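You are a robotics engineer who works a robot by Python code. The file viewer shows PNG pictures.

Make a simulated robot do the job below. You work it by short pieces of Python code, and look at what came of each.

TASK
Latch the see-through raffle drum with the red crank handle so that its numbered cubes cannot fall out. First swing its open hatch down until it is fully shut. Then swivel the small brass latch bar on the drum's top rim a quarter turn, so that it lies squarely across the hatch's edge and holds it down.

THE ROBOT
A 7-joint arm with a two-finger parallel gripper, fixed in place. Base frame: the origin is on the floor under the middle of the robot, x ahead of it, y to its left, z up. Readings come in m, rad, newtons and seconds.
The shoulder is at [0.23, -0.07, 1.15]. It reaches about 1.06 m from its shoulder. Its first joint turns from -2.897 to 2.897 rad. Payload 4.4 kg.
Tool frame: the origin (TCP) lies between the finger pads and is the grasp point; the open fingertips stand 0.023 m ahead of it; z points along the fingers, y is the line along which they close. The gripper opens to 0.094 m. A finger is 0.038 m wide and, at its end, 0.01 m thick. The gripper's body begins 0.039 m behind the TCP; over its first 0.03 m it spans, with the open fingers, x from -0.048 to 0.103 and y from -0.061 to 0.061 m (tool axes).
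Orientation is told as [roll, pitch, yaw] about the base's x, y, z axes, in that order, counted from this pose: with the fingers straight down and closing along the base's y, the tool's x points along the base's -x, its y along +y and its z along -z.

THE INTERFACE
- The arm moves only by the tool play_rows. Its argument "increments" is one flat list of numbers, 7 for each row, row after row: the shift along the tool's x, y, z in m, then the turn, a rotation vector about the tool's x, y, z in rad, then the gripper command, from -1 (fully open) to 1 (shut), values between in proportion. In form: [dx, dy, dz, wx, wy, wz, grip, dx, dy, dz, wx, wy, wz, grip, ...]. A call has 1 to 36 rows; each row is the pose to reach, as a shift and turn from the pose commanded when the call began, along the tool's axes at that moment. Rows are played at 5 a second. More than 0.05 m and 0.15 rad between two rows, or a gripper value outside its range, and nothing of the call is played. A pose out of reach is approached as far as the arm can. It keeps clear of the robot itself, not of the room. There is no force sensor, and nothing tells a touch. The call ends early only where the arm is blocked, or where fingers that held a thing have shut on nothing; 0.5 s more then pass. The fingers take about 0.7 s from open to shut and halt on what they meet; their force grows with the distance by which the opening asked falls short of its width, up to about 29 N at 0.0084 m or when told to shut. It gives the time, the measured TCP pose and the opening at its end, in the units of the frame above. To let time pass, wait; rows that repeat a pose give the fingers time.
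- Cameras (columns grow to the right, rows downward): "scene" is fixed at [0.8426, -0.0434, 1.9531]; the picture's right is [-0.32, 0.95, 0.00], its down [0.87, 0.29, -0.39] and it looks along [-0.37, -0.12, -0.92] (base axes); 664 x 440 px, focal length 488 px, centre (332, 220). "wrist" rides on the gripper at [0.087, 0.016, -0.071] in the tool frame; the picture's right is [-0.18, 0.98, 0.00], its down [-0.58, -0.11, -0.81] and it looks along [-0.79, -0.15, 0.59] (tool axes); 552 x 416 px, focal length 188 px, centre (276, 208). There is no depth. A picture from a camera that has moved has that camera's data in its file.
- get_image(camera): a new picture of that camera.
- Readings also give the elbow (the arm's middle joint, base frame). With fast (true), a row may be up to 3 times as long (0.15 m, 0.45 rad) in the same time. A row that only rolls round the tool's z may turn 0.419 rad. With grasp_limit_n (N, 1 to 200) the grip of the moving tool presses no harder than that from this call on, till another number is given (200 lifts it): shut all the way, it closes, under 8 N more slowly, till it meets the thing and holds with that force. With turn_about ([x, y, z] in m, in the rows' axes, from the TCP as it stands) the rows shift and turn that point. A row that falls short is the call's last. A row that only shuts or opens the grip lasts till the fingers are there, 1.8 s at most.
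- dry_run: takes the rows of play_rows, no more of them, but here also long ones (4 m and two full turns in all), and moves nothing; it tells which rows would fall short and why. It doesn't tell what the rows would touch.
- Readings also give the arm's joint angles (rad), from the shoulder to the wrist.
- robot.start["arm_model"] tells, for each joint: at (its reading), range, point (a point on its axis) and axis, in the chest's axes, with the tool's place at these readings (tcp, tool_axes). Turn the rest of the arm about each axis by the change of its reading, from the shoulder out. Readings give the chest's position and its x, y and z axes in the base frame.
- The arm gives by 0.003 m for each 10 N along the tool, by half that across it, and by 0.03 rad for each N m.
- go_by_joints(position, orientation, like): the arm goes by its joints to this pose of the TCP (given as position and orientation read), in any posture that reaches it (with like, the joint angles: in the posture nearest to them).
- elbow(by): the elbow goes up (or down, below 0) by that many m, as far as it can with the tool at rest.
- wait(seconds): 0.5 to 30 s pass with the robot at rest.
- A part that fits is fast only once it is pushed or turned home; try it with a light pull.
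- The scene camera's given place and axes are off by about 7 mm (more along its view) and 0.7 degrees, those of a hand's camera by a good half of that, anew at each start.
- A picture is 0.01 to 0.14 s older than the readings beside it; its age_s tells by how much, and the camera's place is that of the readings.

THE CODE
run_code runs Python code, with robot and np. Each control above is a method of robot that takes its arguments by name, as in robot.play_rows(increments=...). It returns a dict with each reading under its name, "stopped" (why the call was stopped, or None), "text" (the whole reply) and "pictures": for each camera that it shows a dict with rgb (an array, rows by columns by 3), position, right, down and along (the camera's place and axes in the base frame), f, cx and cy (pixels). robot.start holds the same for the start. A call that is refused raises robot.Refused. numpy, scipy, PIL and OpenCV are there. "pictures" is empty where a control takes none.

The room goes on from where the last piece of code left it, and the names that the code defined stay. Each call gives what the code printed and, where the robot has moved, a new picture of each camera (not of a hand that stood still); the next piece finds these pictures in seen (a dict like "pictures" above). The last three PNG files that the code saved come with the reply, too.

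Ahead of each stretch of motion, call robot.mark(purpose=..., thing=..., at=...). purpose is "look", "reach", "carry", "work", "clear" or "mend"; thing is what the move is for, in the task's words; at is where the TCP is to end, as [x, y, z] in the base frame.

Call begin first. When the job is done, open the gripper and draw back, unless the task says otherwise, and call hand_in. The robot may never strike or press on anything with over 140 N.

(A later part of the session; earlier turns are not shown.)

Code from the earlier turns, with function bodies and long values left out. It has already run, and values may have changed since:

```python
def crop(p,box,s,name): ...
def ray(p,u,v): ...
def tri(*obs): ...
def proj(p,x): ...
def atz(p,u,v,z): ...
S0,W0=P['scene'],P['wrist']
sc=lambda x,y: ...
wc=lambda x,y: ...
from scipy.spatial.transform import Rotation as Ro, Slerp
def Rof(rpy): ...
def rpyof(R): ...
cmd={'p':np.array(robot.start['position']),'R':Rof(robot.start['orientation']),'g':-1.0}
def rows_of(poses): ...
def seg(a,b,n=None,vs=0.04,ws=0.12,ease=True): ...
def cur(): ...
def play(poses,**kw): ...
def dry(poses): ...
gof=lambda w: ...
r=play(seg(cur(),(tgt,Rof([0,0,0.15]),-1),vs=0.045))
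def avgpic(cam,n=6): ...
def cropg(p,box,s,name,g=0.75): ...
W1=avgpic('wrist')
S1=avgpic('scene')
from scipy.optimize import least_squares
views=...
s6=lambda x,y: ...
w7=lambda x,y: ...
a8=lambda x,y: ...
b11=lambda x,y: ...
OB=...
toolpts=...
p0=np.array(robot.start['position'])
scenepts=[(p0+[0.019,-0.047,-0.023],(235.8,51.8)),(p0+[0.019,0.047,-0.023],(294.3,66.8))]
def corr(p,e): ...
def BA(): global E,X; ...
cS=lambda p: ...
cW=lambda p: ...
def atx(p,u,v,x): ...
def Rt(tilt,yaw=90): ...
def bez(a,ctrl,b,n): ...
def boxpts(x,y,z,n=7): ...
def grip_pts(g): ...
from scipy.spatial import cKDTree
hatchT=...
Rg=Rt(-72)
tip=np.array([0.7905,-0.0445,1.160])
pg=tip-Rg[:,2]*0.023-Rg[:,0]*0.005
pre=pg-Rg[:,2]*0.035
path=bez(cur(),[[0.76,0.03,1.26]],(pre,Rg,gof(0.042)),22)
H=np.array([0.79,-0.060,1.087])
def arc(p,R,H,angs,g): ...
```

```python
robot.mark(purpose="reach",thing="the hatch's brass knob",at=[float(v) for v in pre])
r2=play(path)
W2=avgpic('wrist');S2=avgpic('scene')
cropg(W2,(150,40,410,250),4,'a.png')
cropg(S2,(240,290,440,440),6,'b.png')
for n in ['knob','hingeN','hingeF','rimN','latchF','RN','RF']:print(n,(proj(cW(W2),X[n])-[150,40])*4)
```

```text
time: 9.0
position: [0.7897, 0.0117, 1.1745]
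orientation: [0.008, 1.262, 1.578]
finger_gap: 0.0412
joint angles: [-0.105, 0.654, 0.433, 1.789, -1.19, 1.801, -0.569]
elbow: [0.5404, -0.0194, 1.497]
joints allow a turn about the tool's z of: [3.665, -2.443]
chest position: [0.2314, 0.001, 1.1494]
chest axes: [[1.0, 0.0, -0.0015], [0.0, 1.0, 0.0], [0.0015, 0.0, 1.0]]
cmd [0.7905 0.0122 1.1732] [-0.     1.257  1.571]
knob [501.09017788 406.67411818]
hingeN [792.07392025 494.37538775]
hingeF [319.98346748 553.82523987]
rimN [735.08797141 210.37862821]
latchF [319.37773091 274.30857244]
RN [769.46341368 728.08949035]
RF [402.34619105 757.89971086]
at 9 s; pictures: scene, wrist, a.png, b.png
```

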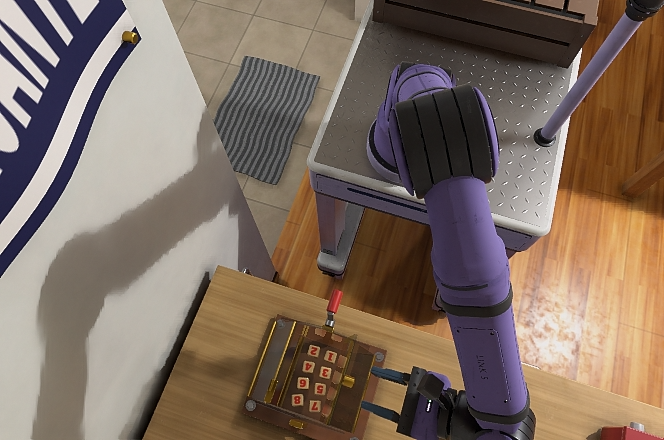

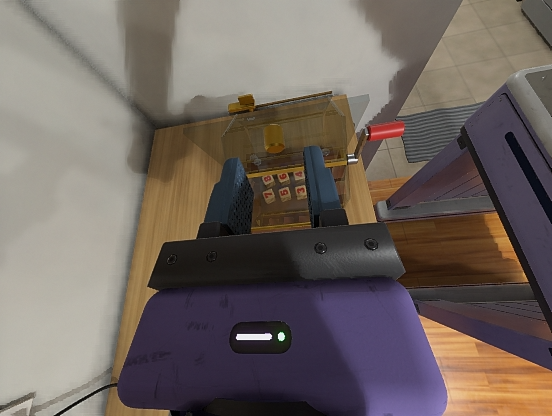

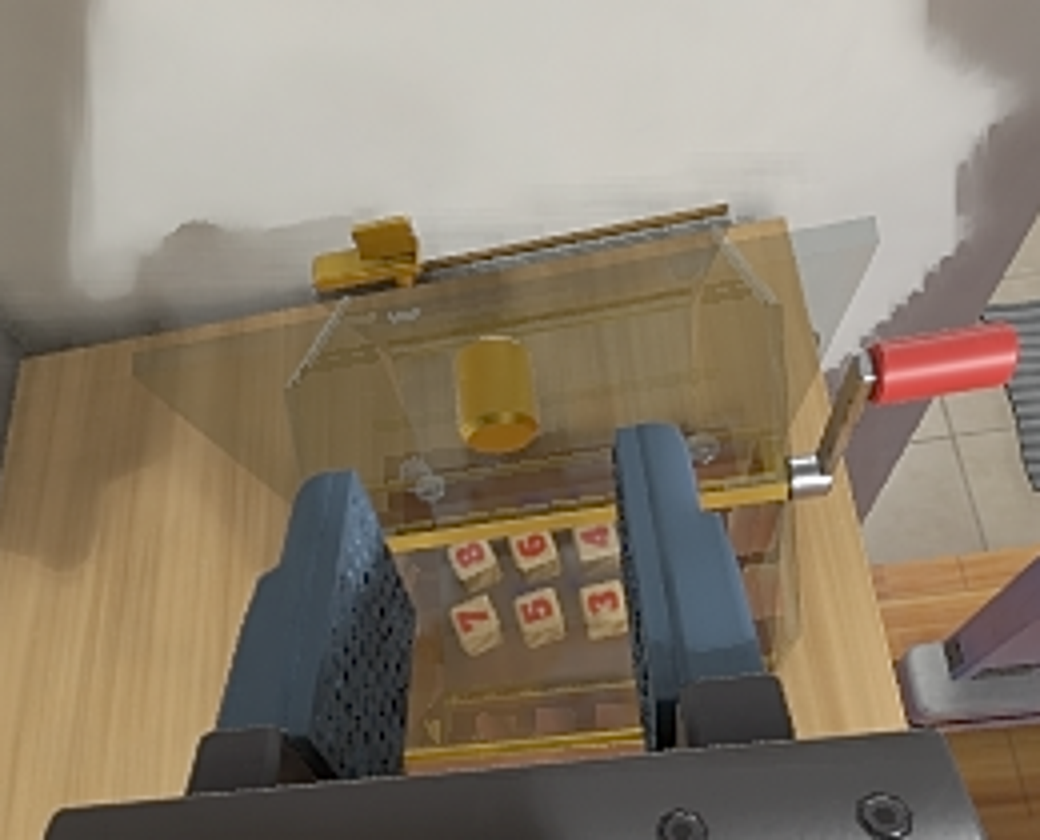

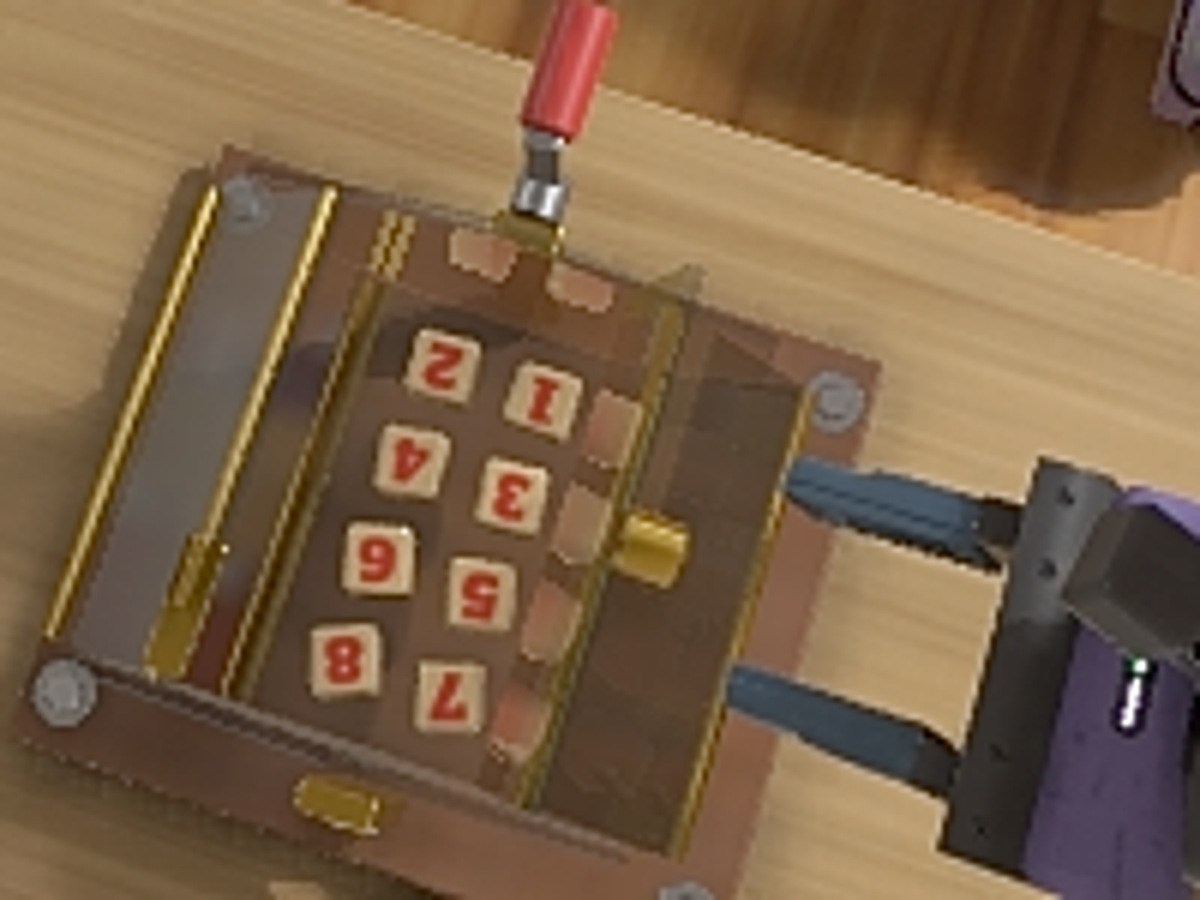

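```python
views['W2']=(W2,(np.array(r2['position']),Rof(r2['orientation'])))
c4=lambda x,y:('W2',150+x/4,40+y/4)
for n,xy in {'knob':(497,394),'hingeN':(786,491),'rimN':(727,208),'latchF':(314,268),'c8':(470,556),'c6':(532,548),'c7':(472,619),'c5':(537,610),'c3':(603,601),'corner':(784,217)}.items(): OB[n].append(c4(*xy))
OB['hatchTF']=[b11(918,845),c4(134,357)]
OB['hatchTN']=[s6(755,355),c4(875,218)]
OB['peakF']=[b11(570,517),c4(287,388)]
OB['knobtip']=[b11(1080,450),c4(499,435),s6(748,649)]
tp,tR=views['W2'][1]
scenepts+= [(tp+tR@[0.019,0.0206+.005,0.023],(240+794/6,290+468/6)),(tp+tR@[0.019,-0.0206-.005,0.023],(240+728/6,290+685/6))]
toolpts+=[([0.019,-0.0206,0.023],c4(356,471)[1:]),([-0.019,-0.0206,0.023],c4(416,610)[1:]),([0.019,0.0206,0.023],c4(616,428)[1:])]
BA()
def aty(p,u,v,y):
    o,d=ray(p,u,v);return (o+d*(y-o[1])/d[1]).round(4)
cropg(W2,(220,85,270,120),20,'a.png')
cropg(W2,(250,110,300,165),16,'b.png')
```

```text
[-0.002  -0.0021 -0.0084 -0.0161 -0.0076  0.0097 -0.0006  0.0011 -0.007
 -0.0049  0.004  -0.0006] cost 27.435936192601453 184
[ 0.4  0.6 -0.8 -0.9  1.1 -0.7 -0.5 -0.9 -0.4  0.2  0.7 -1.6]
scNL [ 0.702  -0.2264  0.8541]
scNR [0.7015 0.0045 0.856 ]
scFL [ 0.8821 -0.2259  0.856 ]
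plNL [ 0.6827 -0.2405  0.8538]
plNR [0.6828 0.0176 0.8531]
c2 [ 0.7428 -0.1291  0.9363]
c1 [ 0.7426 -0.0927  0.9362]
c4 [ 0.7755 -0.1287  0.9368]
c3 [ 0.7757 -0.093   0.9366]
c6 [ 0.8088 -0.1291  0.9347]
c5 [ 0.8087 -0.0932  0.9355]
c8 [ 0.8418 -0.129   0.9351]
c7 [ 0.842  -0.0925  0.9352]
LN [ 0.7196 -0.2121  0.9999]
LF [ 0.863  -0.2122  1.0039]
RN [ 0.7207 -0.0095  0.9962]
RF [ 0.8623 -0.01    1.0032]
rimN [ 0.7202 -0.1649  1.0845]
hingeN [ 0.7198 -0.0574  1.0835]
hingeF [ 0.8619 -0.0576  1.0874]
knob [ 0.7911 -0.0435  1.1616]
latchF [ 0.8613 -0.1625  1.0947]
post [ 0.8807 -0.111   1.0123]
corner [ 0.6154 -0.4201  0.8353]
hatchTF [ 0.8597 -0.0529  1.1781]
hatchTN [ 0.722  -0.0544  1.177 ]
peakF [ 0.8673 -0.1104  1.0989]
knobtip [ 0.7912 -0.0344  1.161 ]
at 9 s; pictures: a.png, b.png
```

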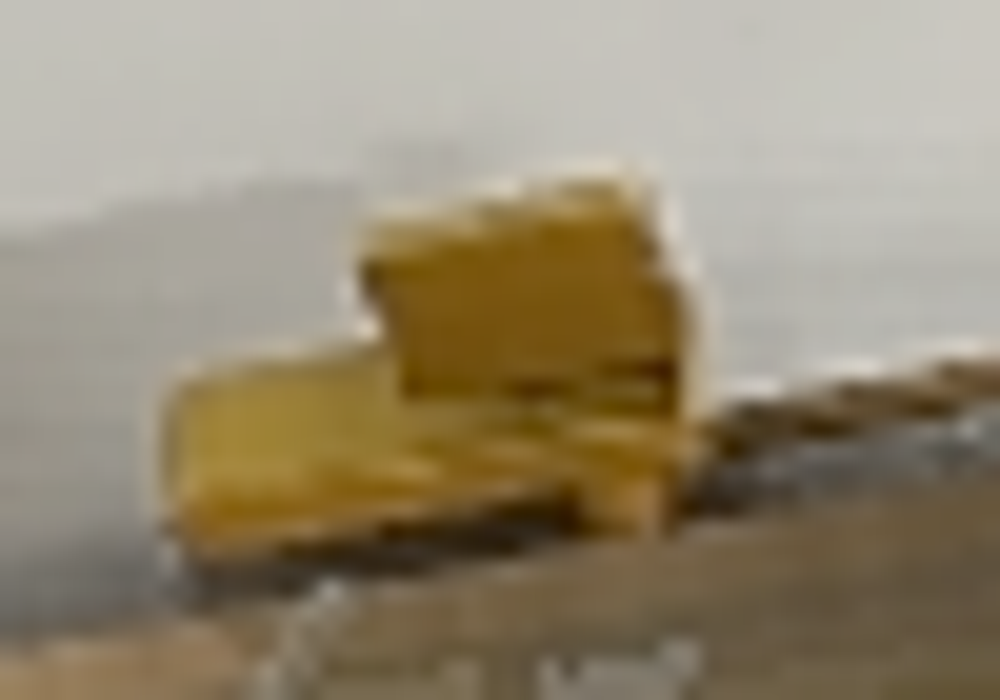

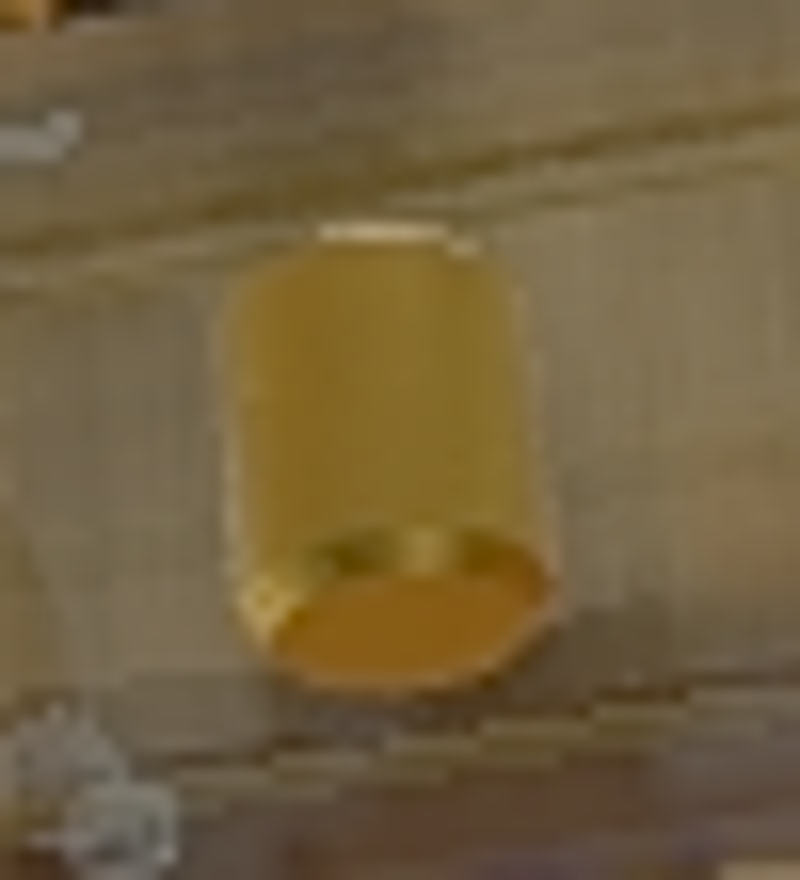

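```python
for xy in [(790,440),(830,590),(903,845),(932,845)]: print(xy,atx(cW(W1),*b11(*xy)[1:],0.860))
print('scene hatch bottom near',atx(cS(S1),315+283/9,320+172/9,0.722),atz(cS(S1),315+283/9,320+172/9,1.085))
for nm,xy,y in [('post',(622,505),-0.1605),('fin top far',(365,245),-0.1628),('fin top near',(640,185),-0.1628),('fin bot far',(405,400),-0.161),('fin bot near',(670,370),-0.161),('bar top far inner',(175,505),-0.1575),('bar bot far inner',(190,555),-0.1575),('bar near inner',(690,430),-0.1575)]:
    print(nm,aty(cW(W2),220+xy[0]/20,85+xy[1]/20,y))
a=W1['rgb'][95:225,265:330].astype(float);a=np.clip((a-50)*1.8,0,255).astype(np.uint8);crop(a,(0,0,65,130),9,'a.png')
```

```text
(790, 440) [ 0.86   -0.0701  1.0895]
(830, 590) [ 0.86   -0.0645  1.1255]
(903, 845) [ 0.86   -0.0554  1.1783]
(932, 845) [ 0.86   -0.0509  1.1784]
scene hatch bottom near [ 0.722  -0.0682  1.0978] [ 0.7202 -0.0686  1.085 ]
post [ 0.8319 -0.1605  1.0841]
fin top far [ 0.8427 -0.1628  1.1059]
fin top near [ 0.8239 -0.1628  1.1062]
fin bot far [ 0.8438 -0.161   1.0954]
fin bot near [ 0.8256 -0.161   1.0937]
bar top far inner [ 0.8609 -0.1575  1.0938]
bar bot far inner [ 0.8616 -0.1575  1.0895]
bar near inner [ 0.8248 -0.1575  1.0919]
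at 9 s; pictures: a.png
```

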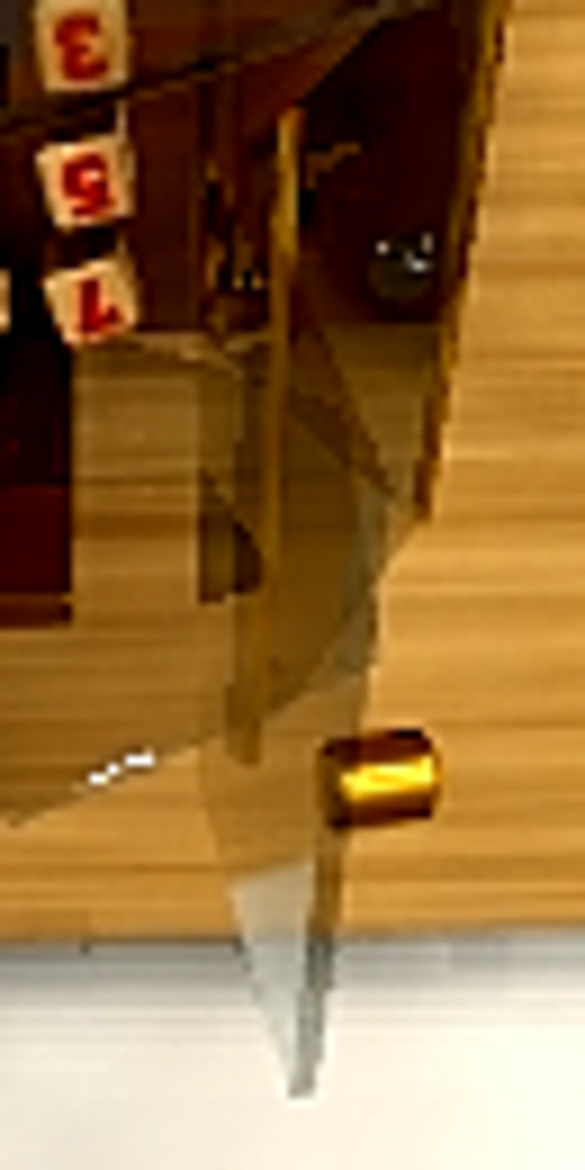

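```python
off=np.array([0.0008,0.0005,-0.0013])
Rg=Rt(-80)
tip=np.array([0.7911,-0.045,1.1619])
pg=tip-Rg[:,2]*0.023-Rg[:,0]*0.007+off
H=np.array([0.79,-0.067,1.086])+off
path=seg(cur(),(pg,Rg,cmd['g']),n=6)
dry(path+arc(pg,Rg,H,np.linspace(8,100,13),1))
robot.mark(purpose="reach",thing="the hatch's brass knob",at=[float(v) for v in pg])
r3=play(path+[(pg,Rg,1.0)],grasp_limit_n=8)
W3=avgpic('wrist');S3=avgpic('scene')
cropg(W3,(150,70,410,250),4,'a.png')
cropg(S3,(240,290,440,440),6,'b.png')
```

```text
every row is in reach
time: 12.7
position: [0.7905, -0.0204, 1.1588]
orientation: [0.023, 1.396, 1.589]
finger_gap: 0.0156
joint angles: [-0.182, 0.674, 0.267, 1.831, -1.241, 1.787, -0.553]
elbow: [0.5448, -0.0005, 1.4874]
joints allow a turn about the tool's z of: [3.665, -2.443]
chest position: [0.2311, 0.001, 1.1494]
chest axes: [[1.0, 0.0, -0.0013], [0.0, 1.0, 0.0], [0.0013, 0.0, 1.0]]
cmd [ 0.7919 -0.0206  1.1577] [-0.     1.396  1.571]
at 13 s; pictures: scene, wrist, a.png, b.png
```

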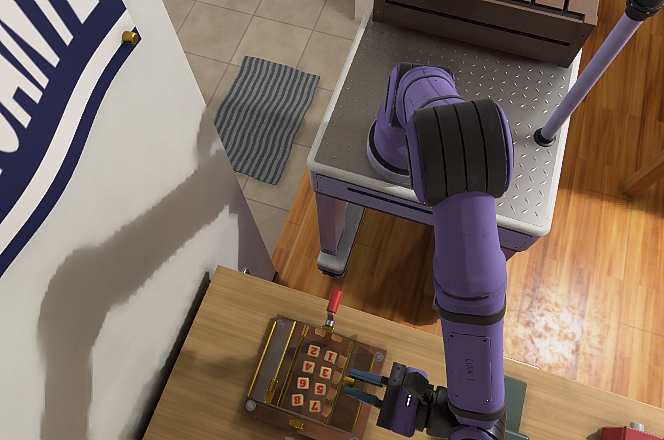

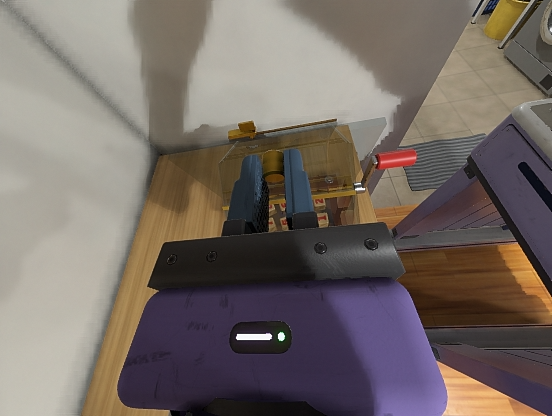

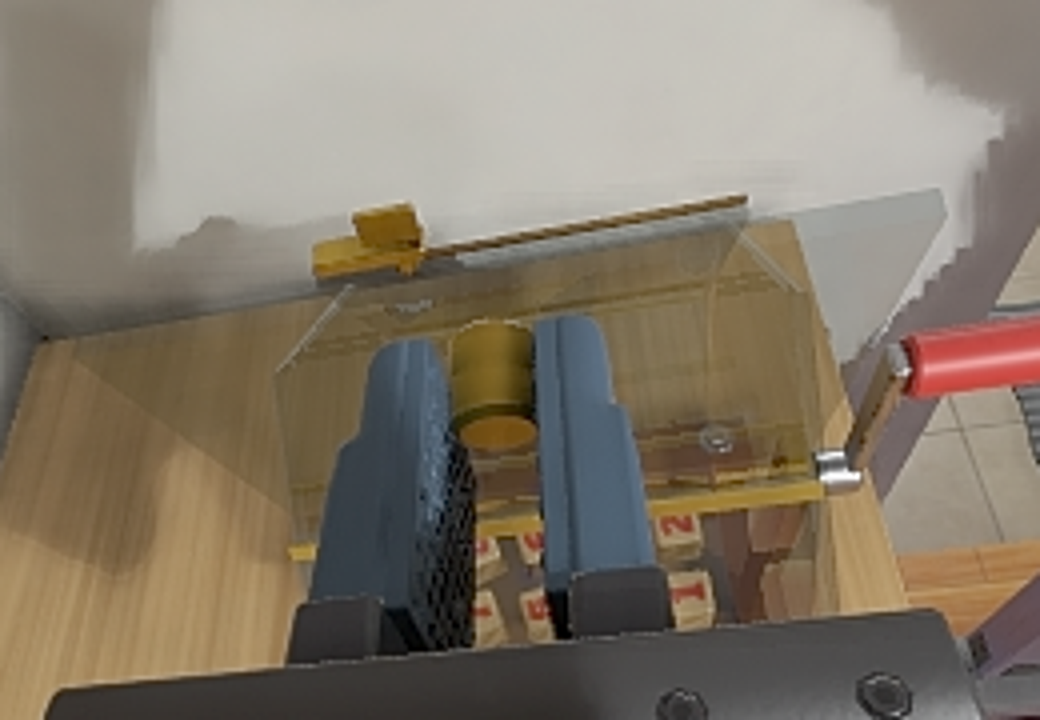

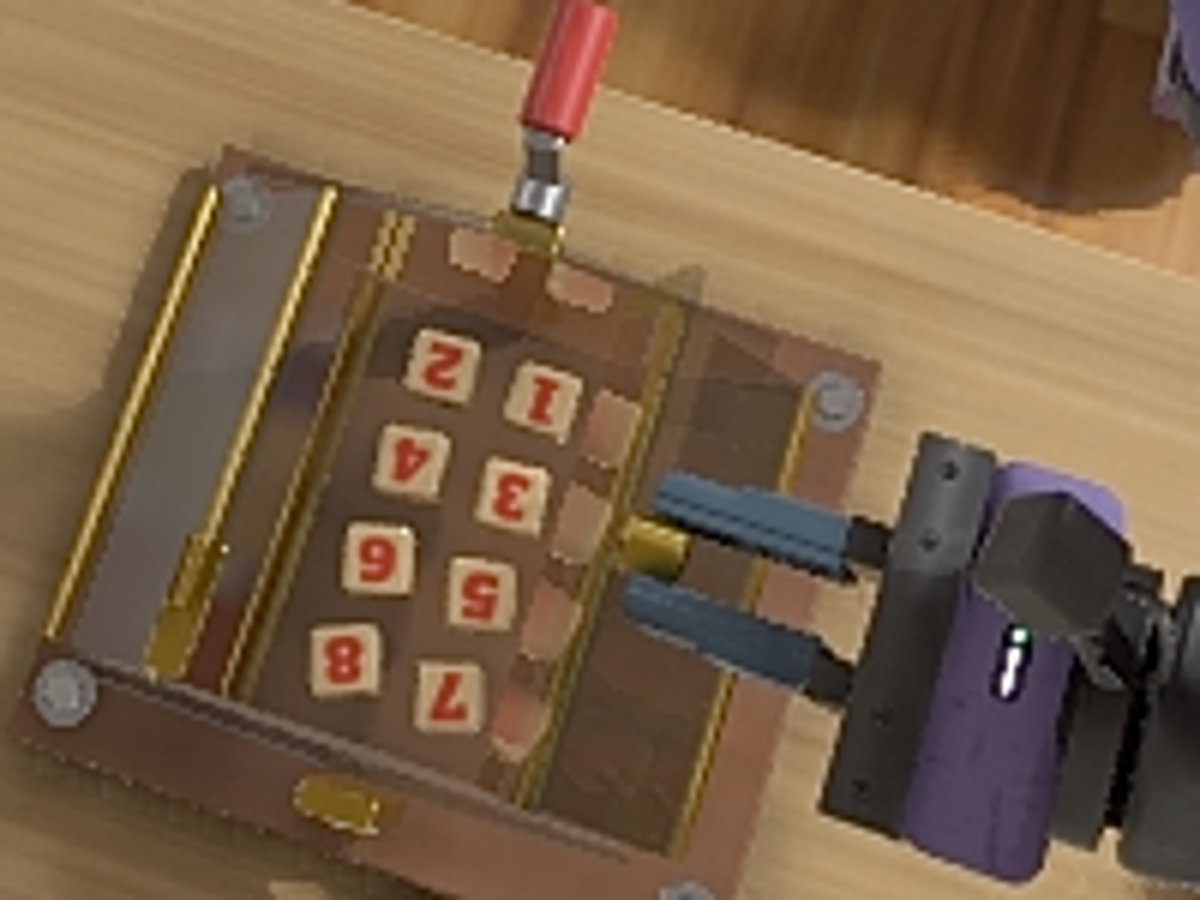

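```python
def ease(n): t=np.arange(1,n+1)/n; return t*t*(3-2*t)
path=arc(pg,Rg,H,90*ease(24),1.0)
robot.mark(purpose="work",thing="the drum's hatch",at=[float(v) for v in path[-1][0]])
r4=play(path)
W4=avgpic('wrist');S4=avgpic('scene')
cropg(W4,(150,70,410,250),4,'a.png')
cropg(S4,(240,290,440,440),6,'b.png')
for n in ['hingeN','hingeF','rimN','latchF','LN','LF']:print(n,(proj(cW(W4),X[n])-[150,70])*4)
```

```text
time: 17.8
position: [0.7898, -0.14, 1.1304]
orientation: [0.001, -0.181, 1.572]
finger_gap: 0.0157
joint angles: [0.733, 0.538, 0.728, 1.878, -0.222, 0.873, -1.504]
elbow: [0.4474, -0.2274, 1.5334]
joints allow a turn about the tool's z of: [5.585, -2.269]
chest position: [0.2312, -0.0003, 1.1491]
chest axes: [[1.0, 0.0, -0.0012], [0.0, 1.0, 0.0006], [0.0012, -0.0006, 1.0]]
cmd [ 0.7919 -0.1395  1.1306] [ 0.    -0.175  1.571]
hingeN [807.88718824 468.68108421]
hingeF [311.03294941 538.7826362 ]
rimN [943.18288093  85.36666641]
latchF [ 59.23249434 302.15182991]
LN [ 887.12114486 -636.47683808]
LF [ -39.51910335 -338.37911673]
at 18 s; pictures: scene, wrist, a.png, b.png
```

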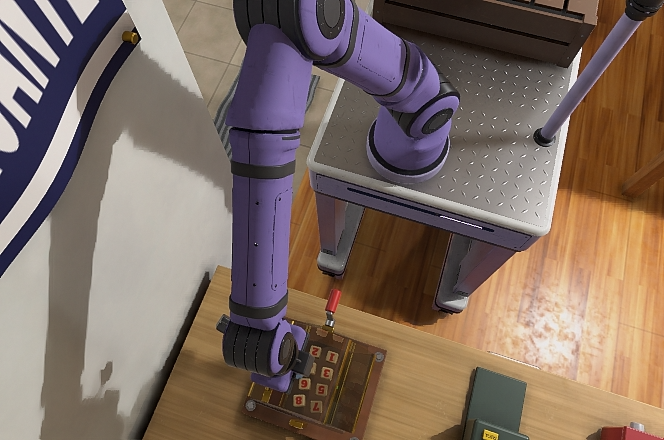

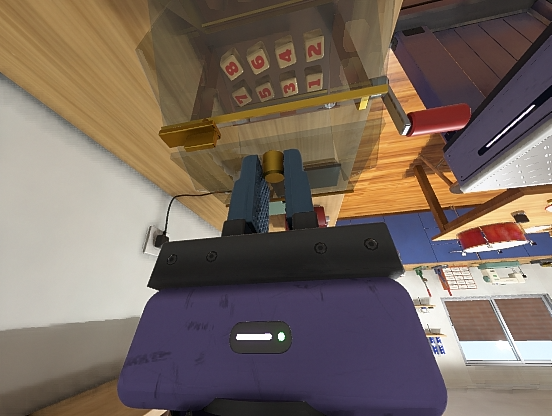

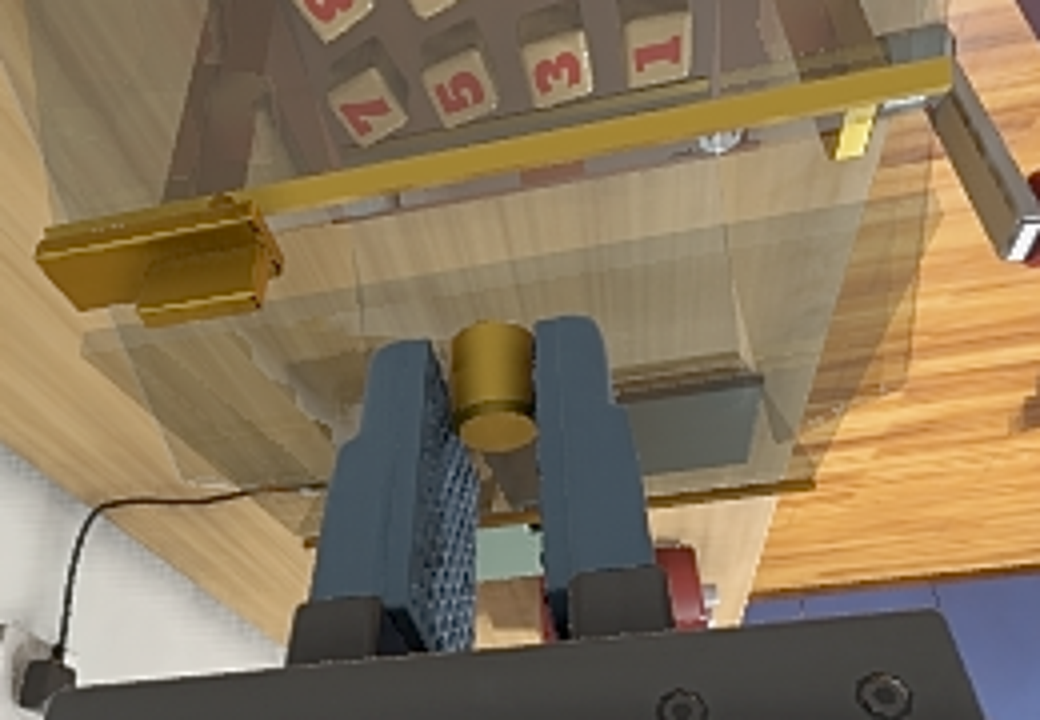

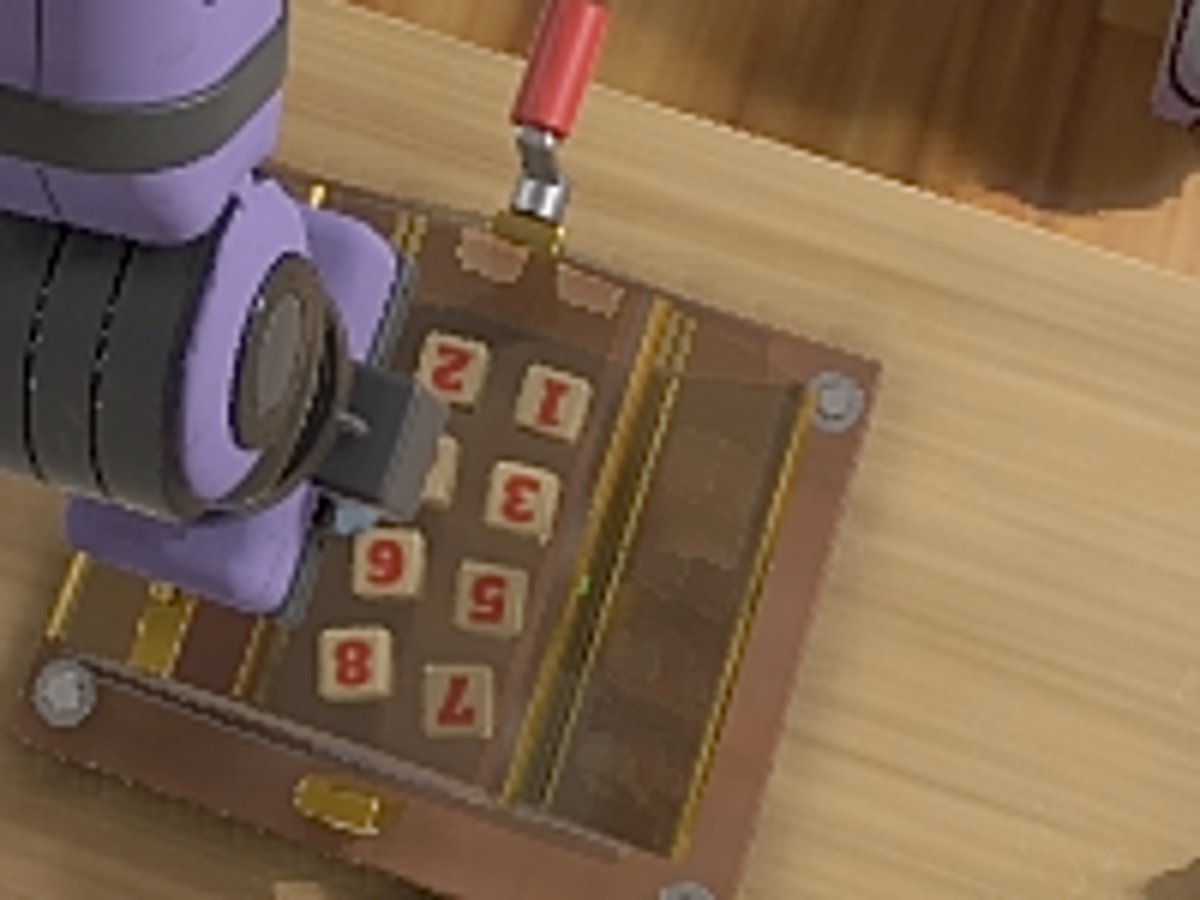

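```python
C=np.array([0.79,-0.111,1.000])
def drumrot(p,a): return C+Ro.from_euler('x',a,degrees=True).apply(np.array(p)-C)
Rx=lambda a:Ro.from_euler('x',a,degrees=True).as_matrix()
for a in [0,2,2.5,3]:
    print(a,[((proj(cS(S4),drumrot(X[n],a))-[240,290])*6).round() for n in ['hingeN','hingeF','latchF','c8','c1']],[((proj(cW(W4),drumrot(X[n],a))-[150,70])*4).round() for n in ['hingeN','hingeF','rimN','latchF','c7','c1']])
p3,R3=np.array(r3['position']),Rof(r3['orientation']);p4,R4=np.array(r4['position']),Rof(r4['orientation'])
Q=R4@R3.T;t=p4-Q@p3
print('tool turned',np.degrees(Ro.from_matrix(Q).as_rotvec()))
for a in [2.4,2.7,3.0]:
    A=(Q-Rx(a))[1:,1:];b=(C-Rx(a)@C-t)[1:]-Q[1:,0]*0.791
    print(a,'hinge',np.linalg.solve(A,b))
for n in ['hatchTF','hatchTN','knobtip']:
    print(n,((proj(cW(W3),X[n])-[150,70])*4).round(),(Q@X[n]+t).round(4),drumrot(Q@X[n]+t,-2.7).round(4))
cropg(W4,(150,105,240,175),12,'a.png')
cropg(W4,(330,65,420,205),8,'b.png')
cropg(W3,(330,65,420,205),8,'c.png')
```

```text
0 [array([675., 306.]), array([522., 805.]), array([164., 676.]), array([345., 661.]), array([544., 400.])] [array([808., 469.]), array([311., 539.]), array([943.,  85.]), array([ 59., 302.]), array([360.,  87.]), array([656.,  28.])]
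2 [array([666., 302.]), array([512., 801.]), array([154., 672.]), array([352., 664.]), array([550., 402.])] [array([811., 469.]), array([306., 540.]), array([946.,  57.]), array([ 48., 279.]), array([362.,  95.]), array([657.,  37.])]
2.5 [array([663., 301.]), array([509., 800.]), array([151., 671.]), array([353., 664.]), array([551., 402.])] [array([812., 469.]), array([305., 540.]), array([947.,  49.]), array([ 45., 274.]), array([362.,  97.]), array([657.,  39.])]
3 [array([661., 300.]), array([506., 799.]), array([149., 670.]), array([355., 665.]), array([553., 403.])] [array([813., 469.]), array([304., 540.]), array([948.,  42.]), array([ 42., 268.]), array([363.,  99.]), array([657.,  41.])]
tool turned [ 9.03574035e+01 -2.73755432e-01  3.66021441e-02]
2.4 hinge [-0.06331359  1.08602227]
2.7 hinge [-0.06295804  1.08613111]
3.0 hinge [-0.06260055  1.08624054]
hatchTF [ 80. 341.] [ 0.859  -0.1592  1.098 ] [ 0.859  -0.1546  1.1001]
hatchTN [943. 195.] [ 0.7213 -0.1578  1.096 ] [ 0.7213 -0.1532  1.0981]
knobtip [501. 435.] [ 0.7906 -0.1421  1.1164] [ 0.7906 -0.1366  1.1177]
at 18 s; pictures: a.png, b.png, c.png
```

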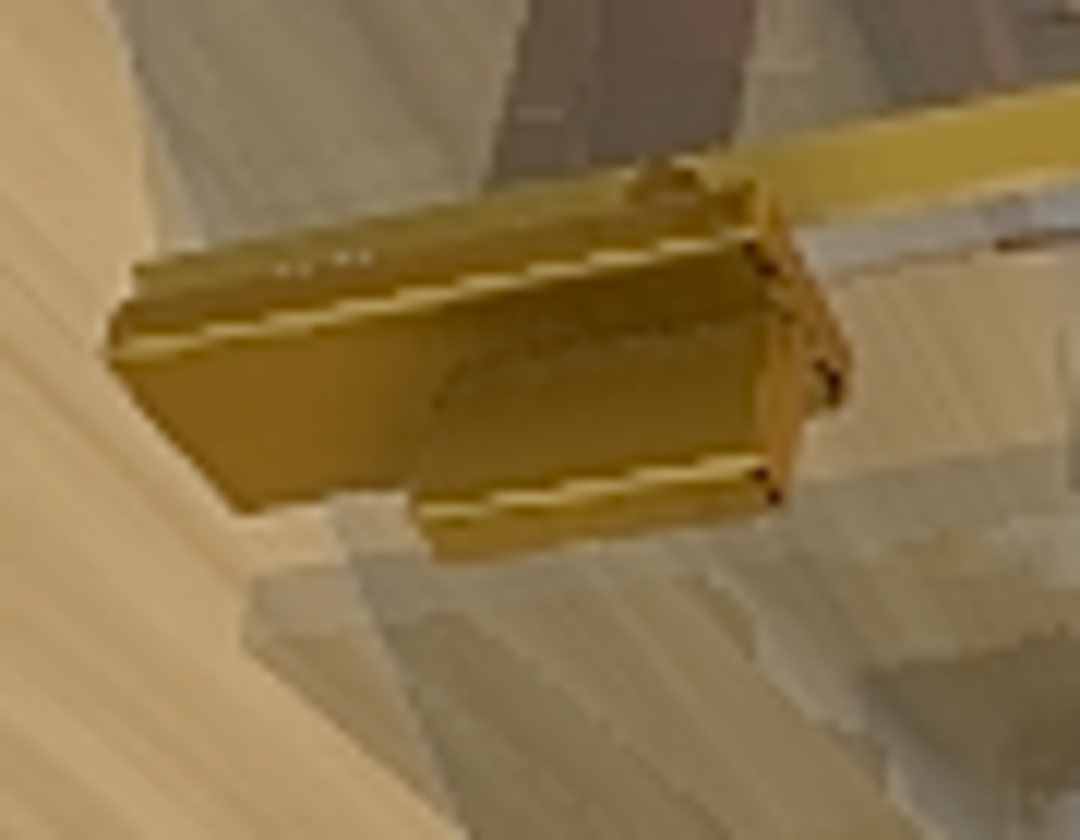

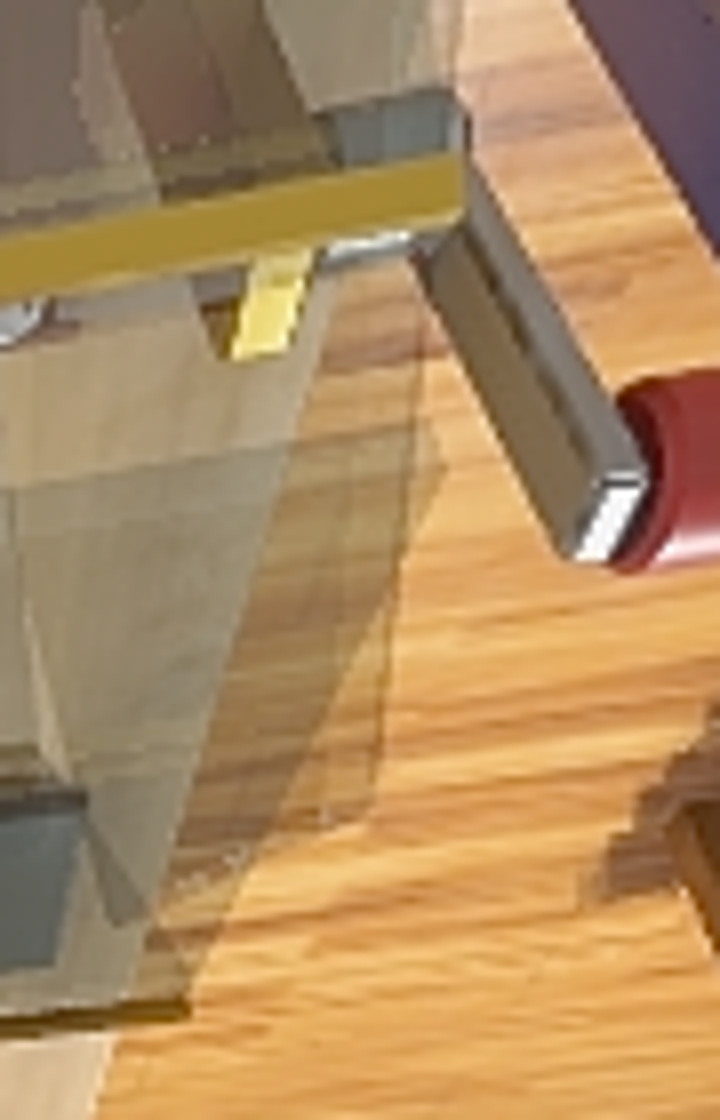

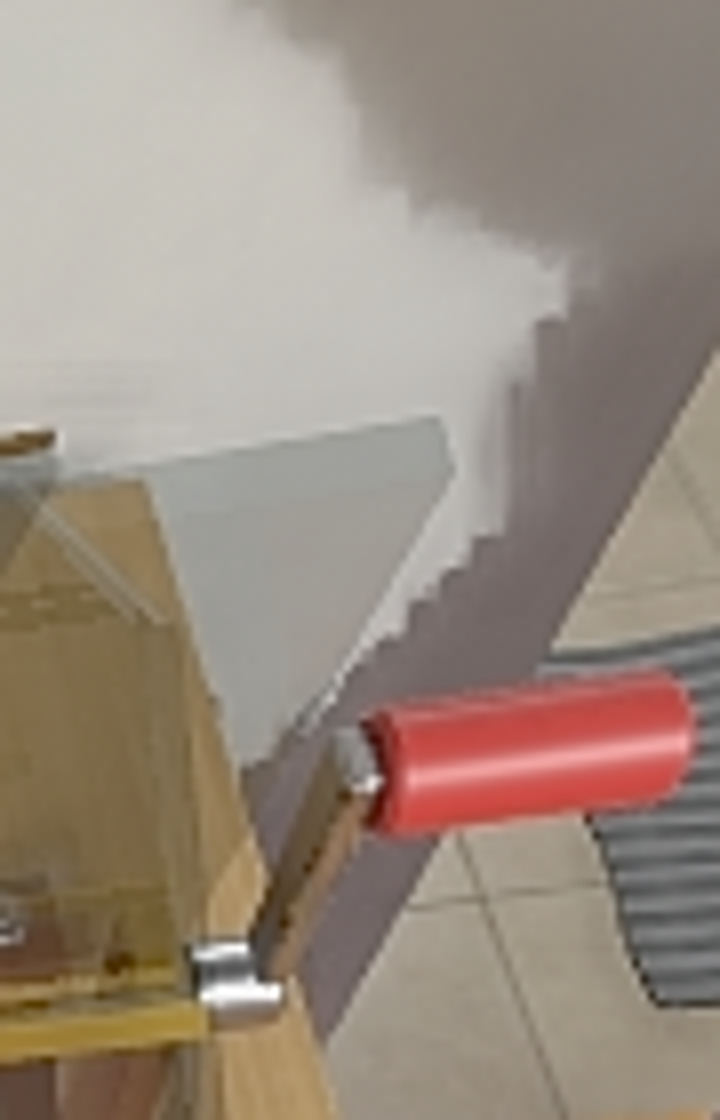

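```python
Ht=np.array([0.79,-0.063,1.0861])
o4=cmd['p']-p4
pd=drumrot(p4,-2.7);Rd=Rx(-2.7)@cmd['R']
path=[]
for s in ease(8):
    b=12.3*s;a=2.7*(1-s)
    path.append((drumrot(Ht+Rx(b)@(pd-Ht),a)+o4,Rx(a)@Rx(b)@Rd,1.0))
robot.mark(purpose="work",thing="the drum's hatch",at=[float(v) for v in path[-1][0]])
r5=play(path)
W5=avgpic('wrist');S5=avgpic('scene')
cropg(W5,(140,70,420,250),4,'a.png')
cropg(S5,(240,290,440,440),6,'b.png')
cropg(W5,(330,65,420,205),8,'c.png')
```

```text
time: 19.5
position: [0.7895, -0.1438, 1.1202]
orientation: [-0.001, -0.337, 1.57]
finger_gap: 0.0156
joint angles: [0.829, 0.604, 0.803, 1.871, -0.113, 0.867, -1.611]
elbow: [0.4486, -0.2633, 1.5175]
joints allow a turn about the tool's z of: [5.585, -2.269]
chest position: [0.2308, -0.0005, 1.1492]
chest axes: [[1.0, -0.0002, -0.0008], [0.0002, 1.0, 0.0007], [0.0008, -0.0007, 1.0]]
cmd [ 0.7919 -0.1414  1.1157] [ 0.    -0.342  1.571]
at 20 s; pictures: scene, wrist, a.png, b.png, c.png
```

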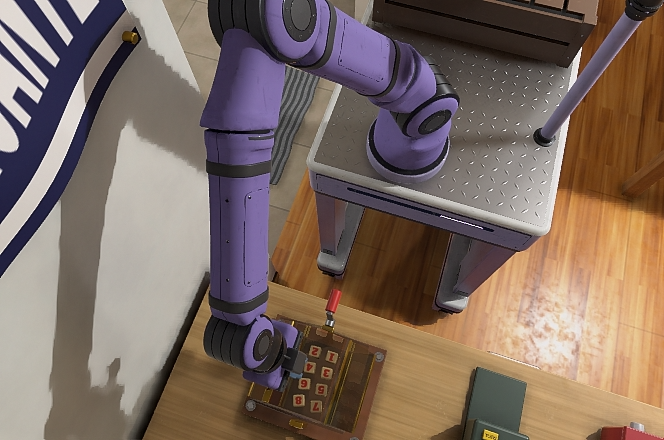

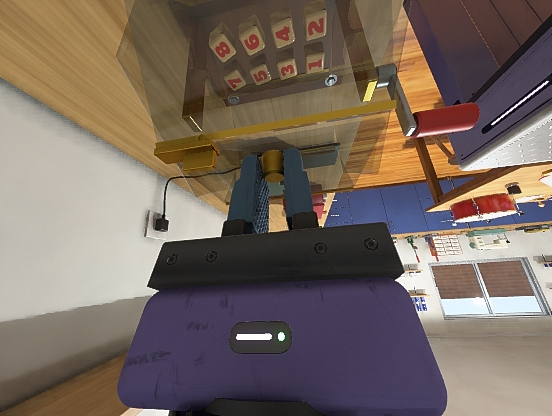

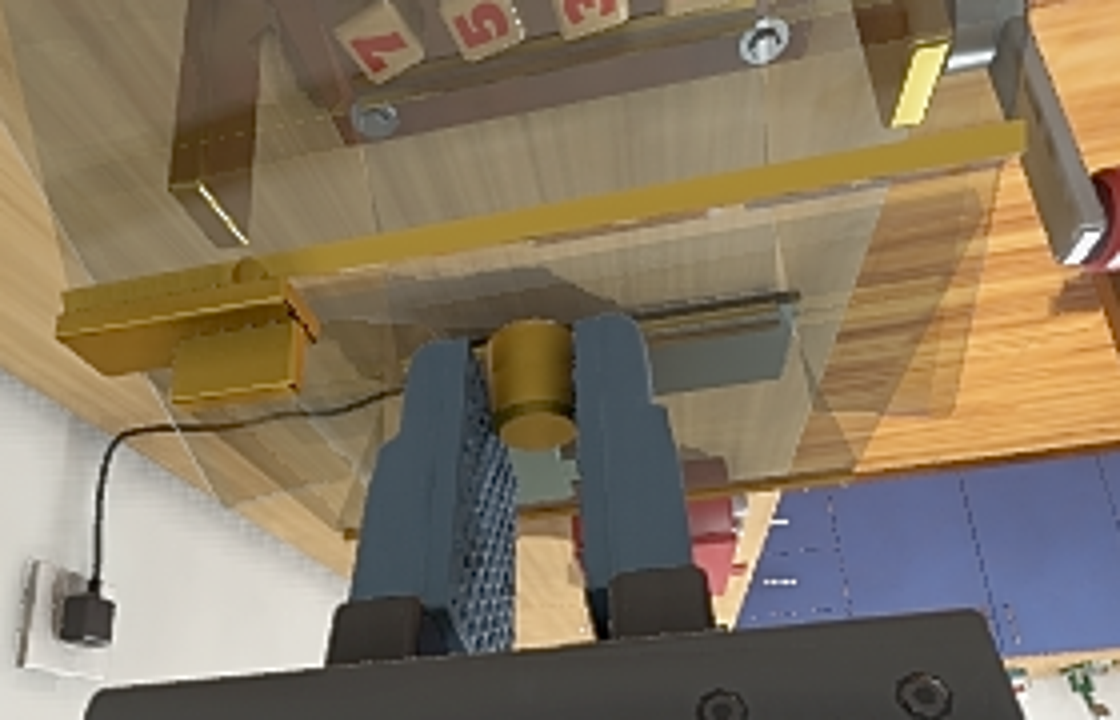

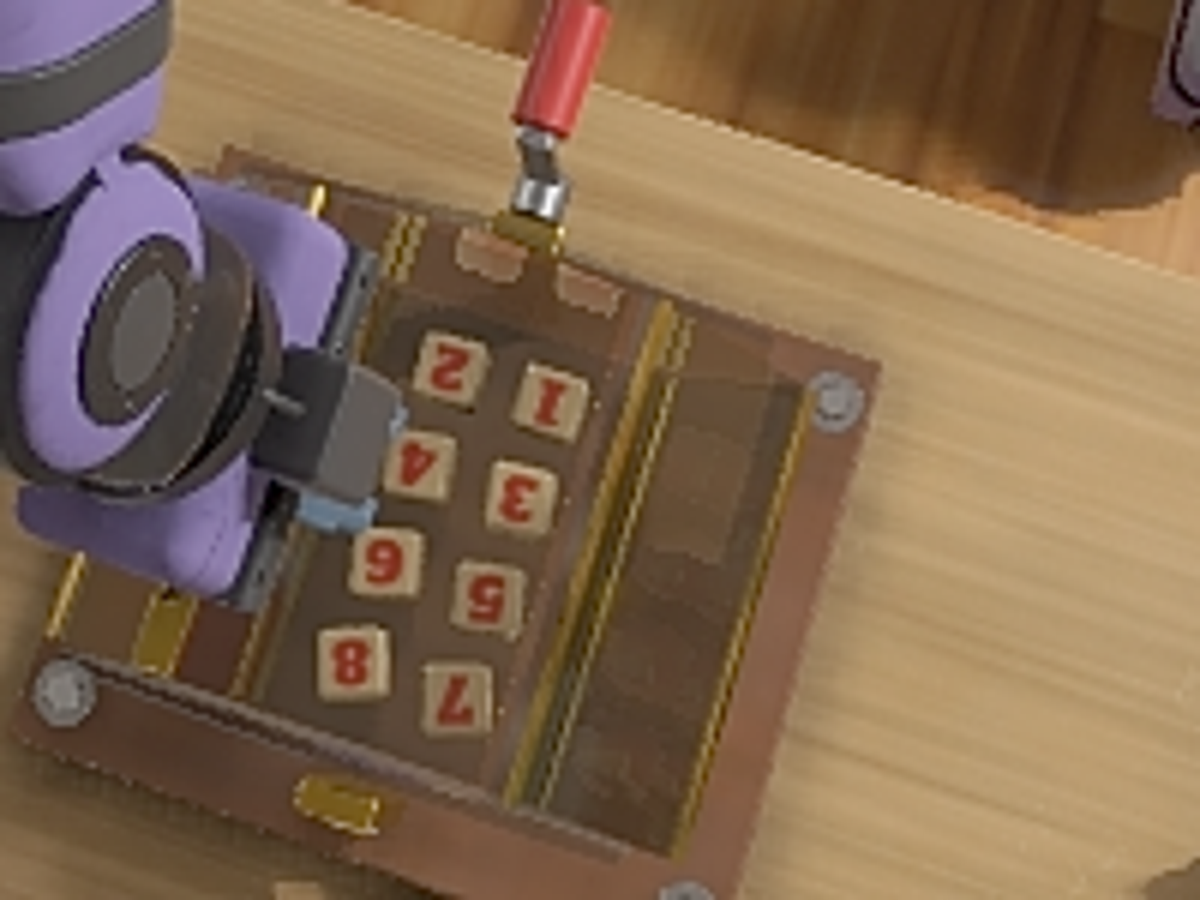

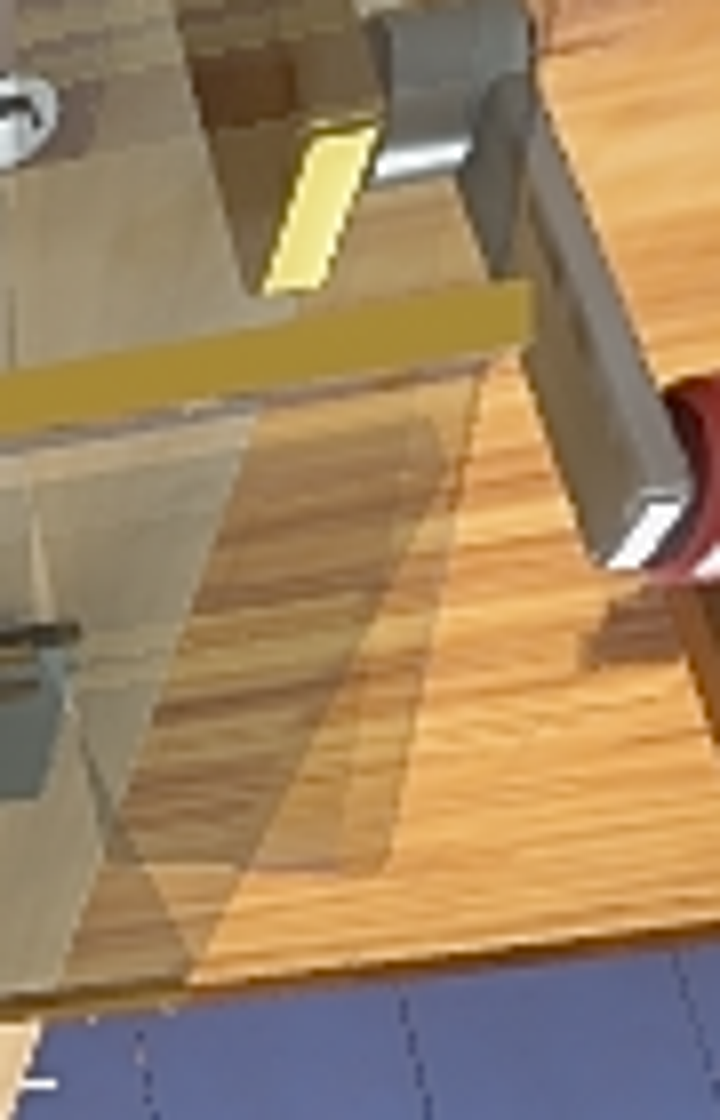

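```python
p5,R5=np.array(r5['position']),Rof(r5['orientation'])
Q5=R5@R3.T;t5=p5-Q5@p3
print(np.degrees(Ro.from_matrix(Q5).as_rotvec()))
for n,x in [('hinge',Ht),('TF',X['hatchTF']),('TN',X['hatchTN']),('knob',X['knob'])]: print(n,(Q5@x+t5).round(4),drumrot(Q5@x+t5,-2.3).round(4))
cropg(W5,(145,120,245,190),12,'a.png')
a=W5['rgb'][90:200,150:410].astype(float);a=np.clip((a-30)*2.2,0,255).astype(np.uint8);crop(a,(0,0,260,110),5,'b.png')
cropg(W3,(220,112,270,147),20,'c.png')
```

```text
[ 9.92951449e+01 -4.85202910e-01 -1.17122583e-02]
hinge [ 0.7896 -0.0652  1.0899] [ 0.7896 -0.0616  1.088 ]
TF [ 0.8587 -0.158   1.0853] [ 0.8587 -0.1545  1.0871]
TN [ 0.7211 -0.1558  1.0834] [ 0.7211 -0.1525  1.0851]
knob [ 0.7903 -0.1429  1.0969] [ 0.7903 -0.139   1.0981]
at 20 s; pictures: a.png, b.png, c.png
```

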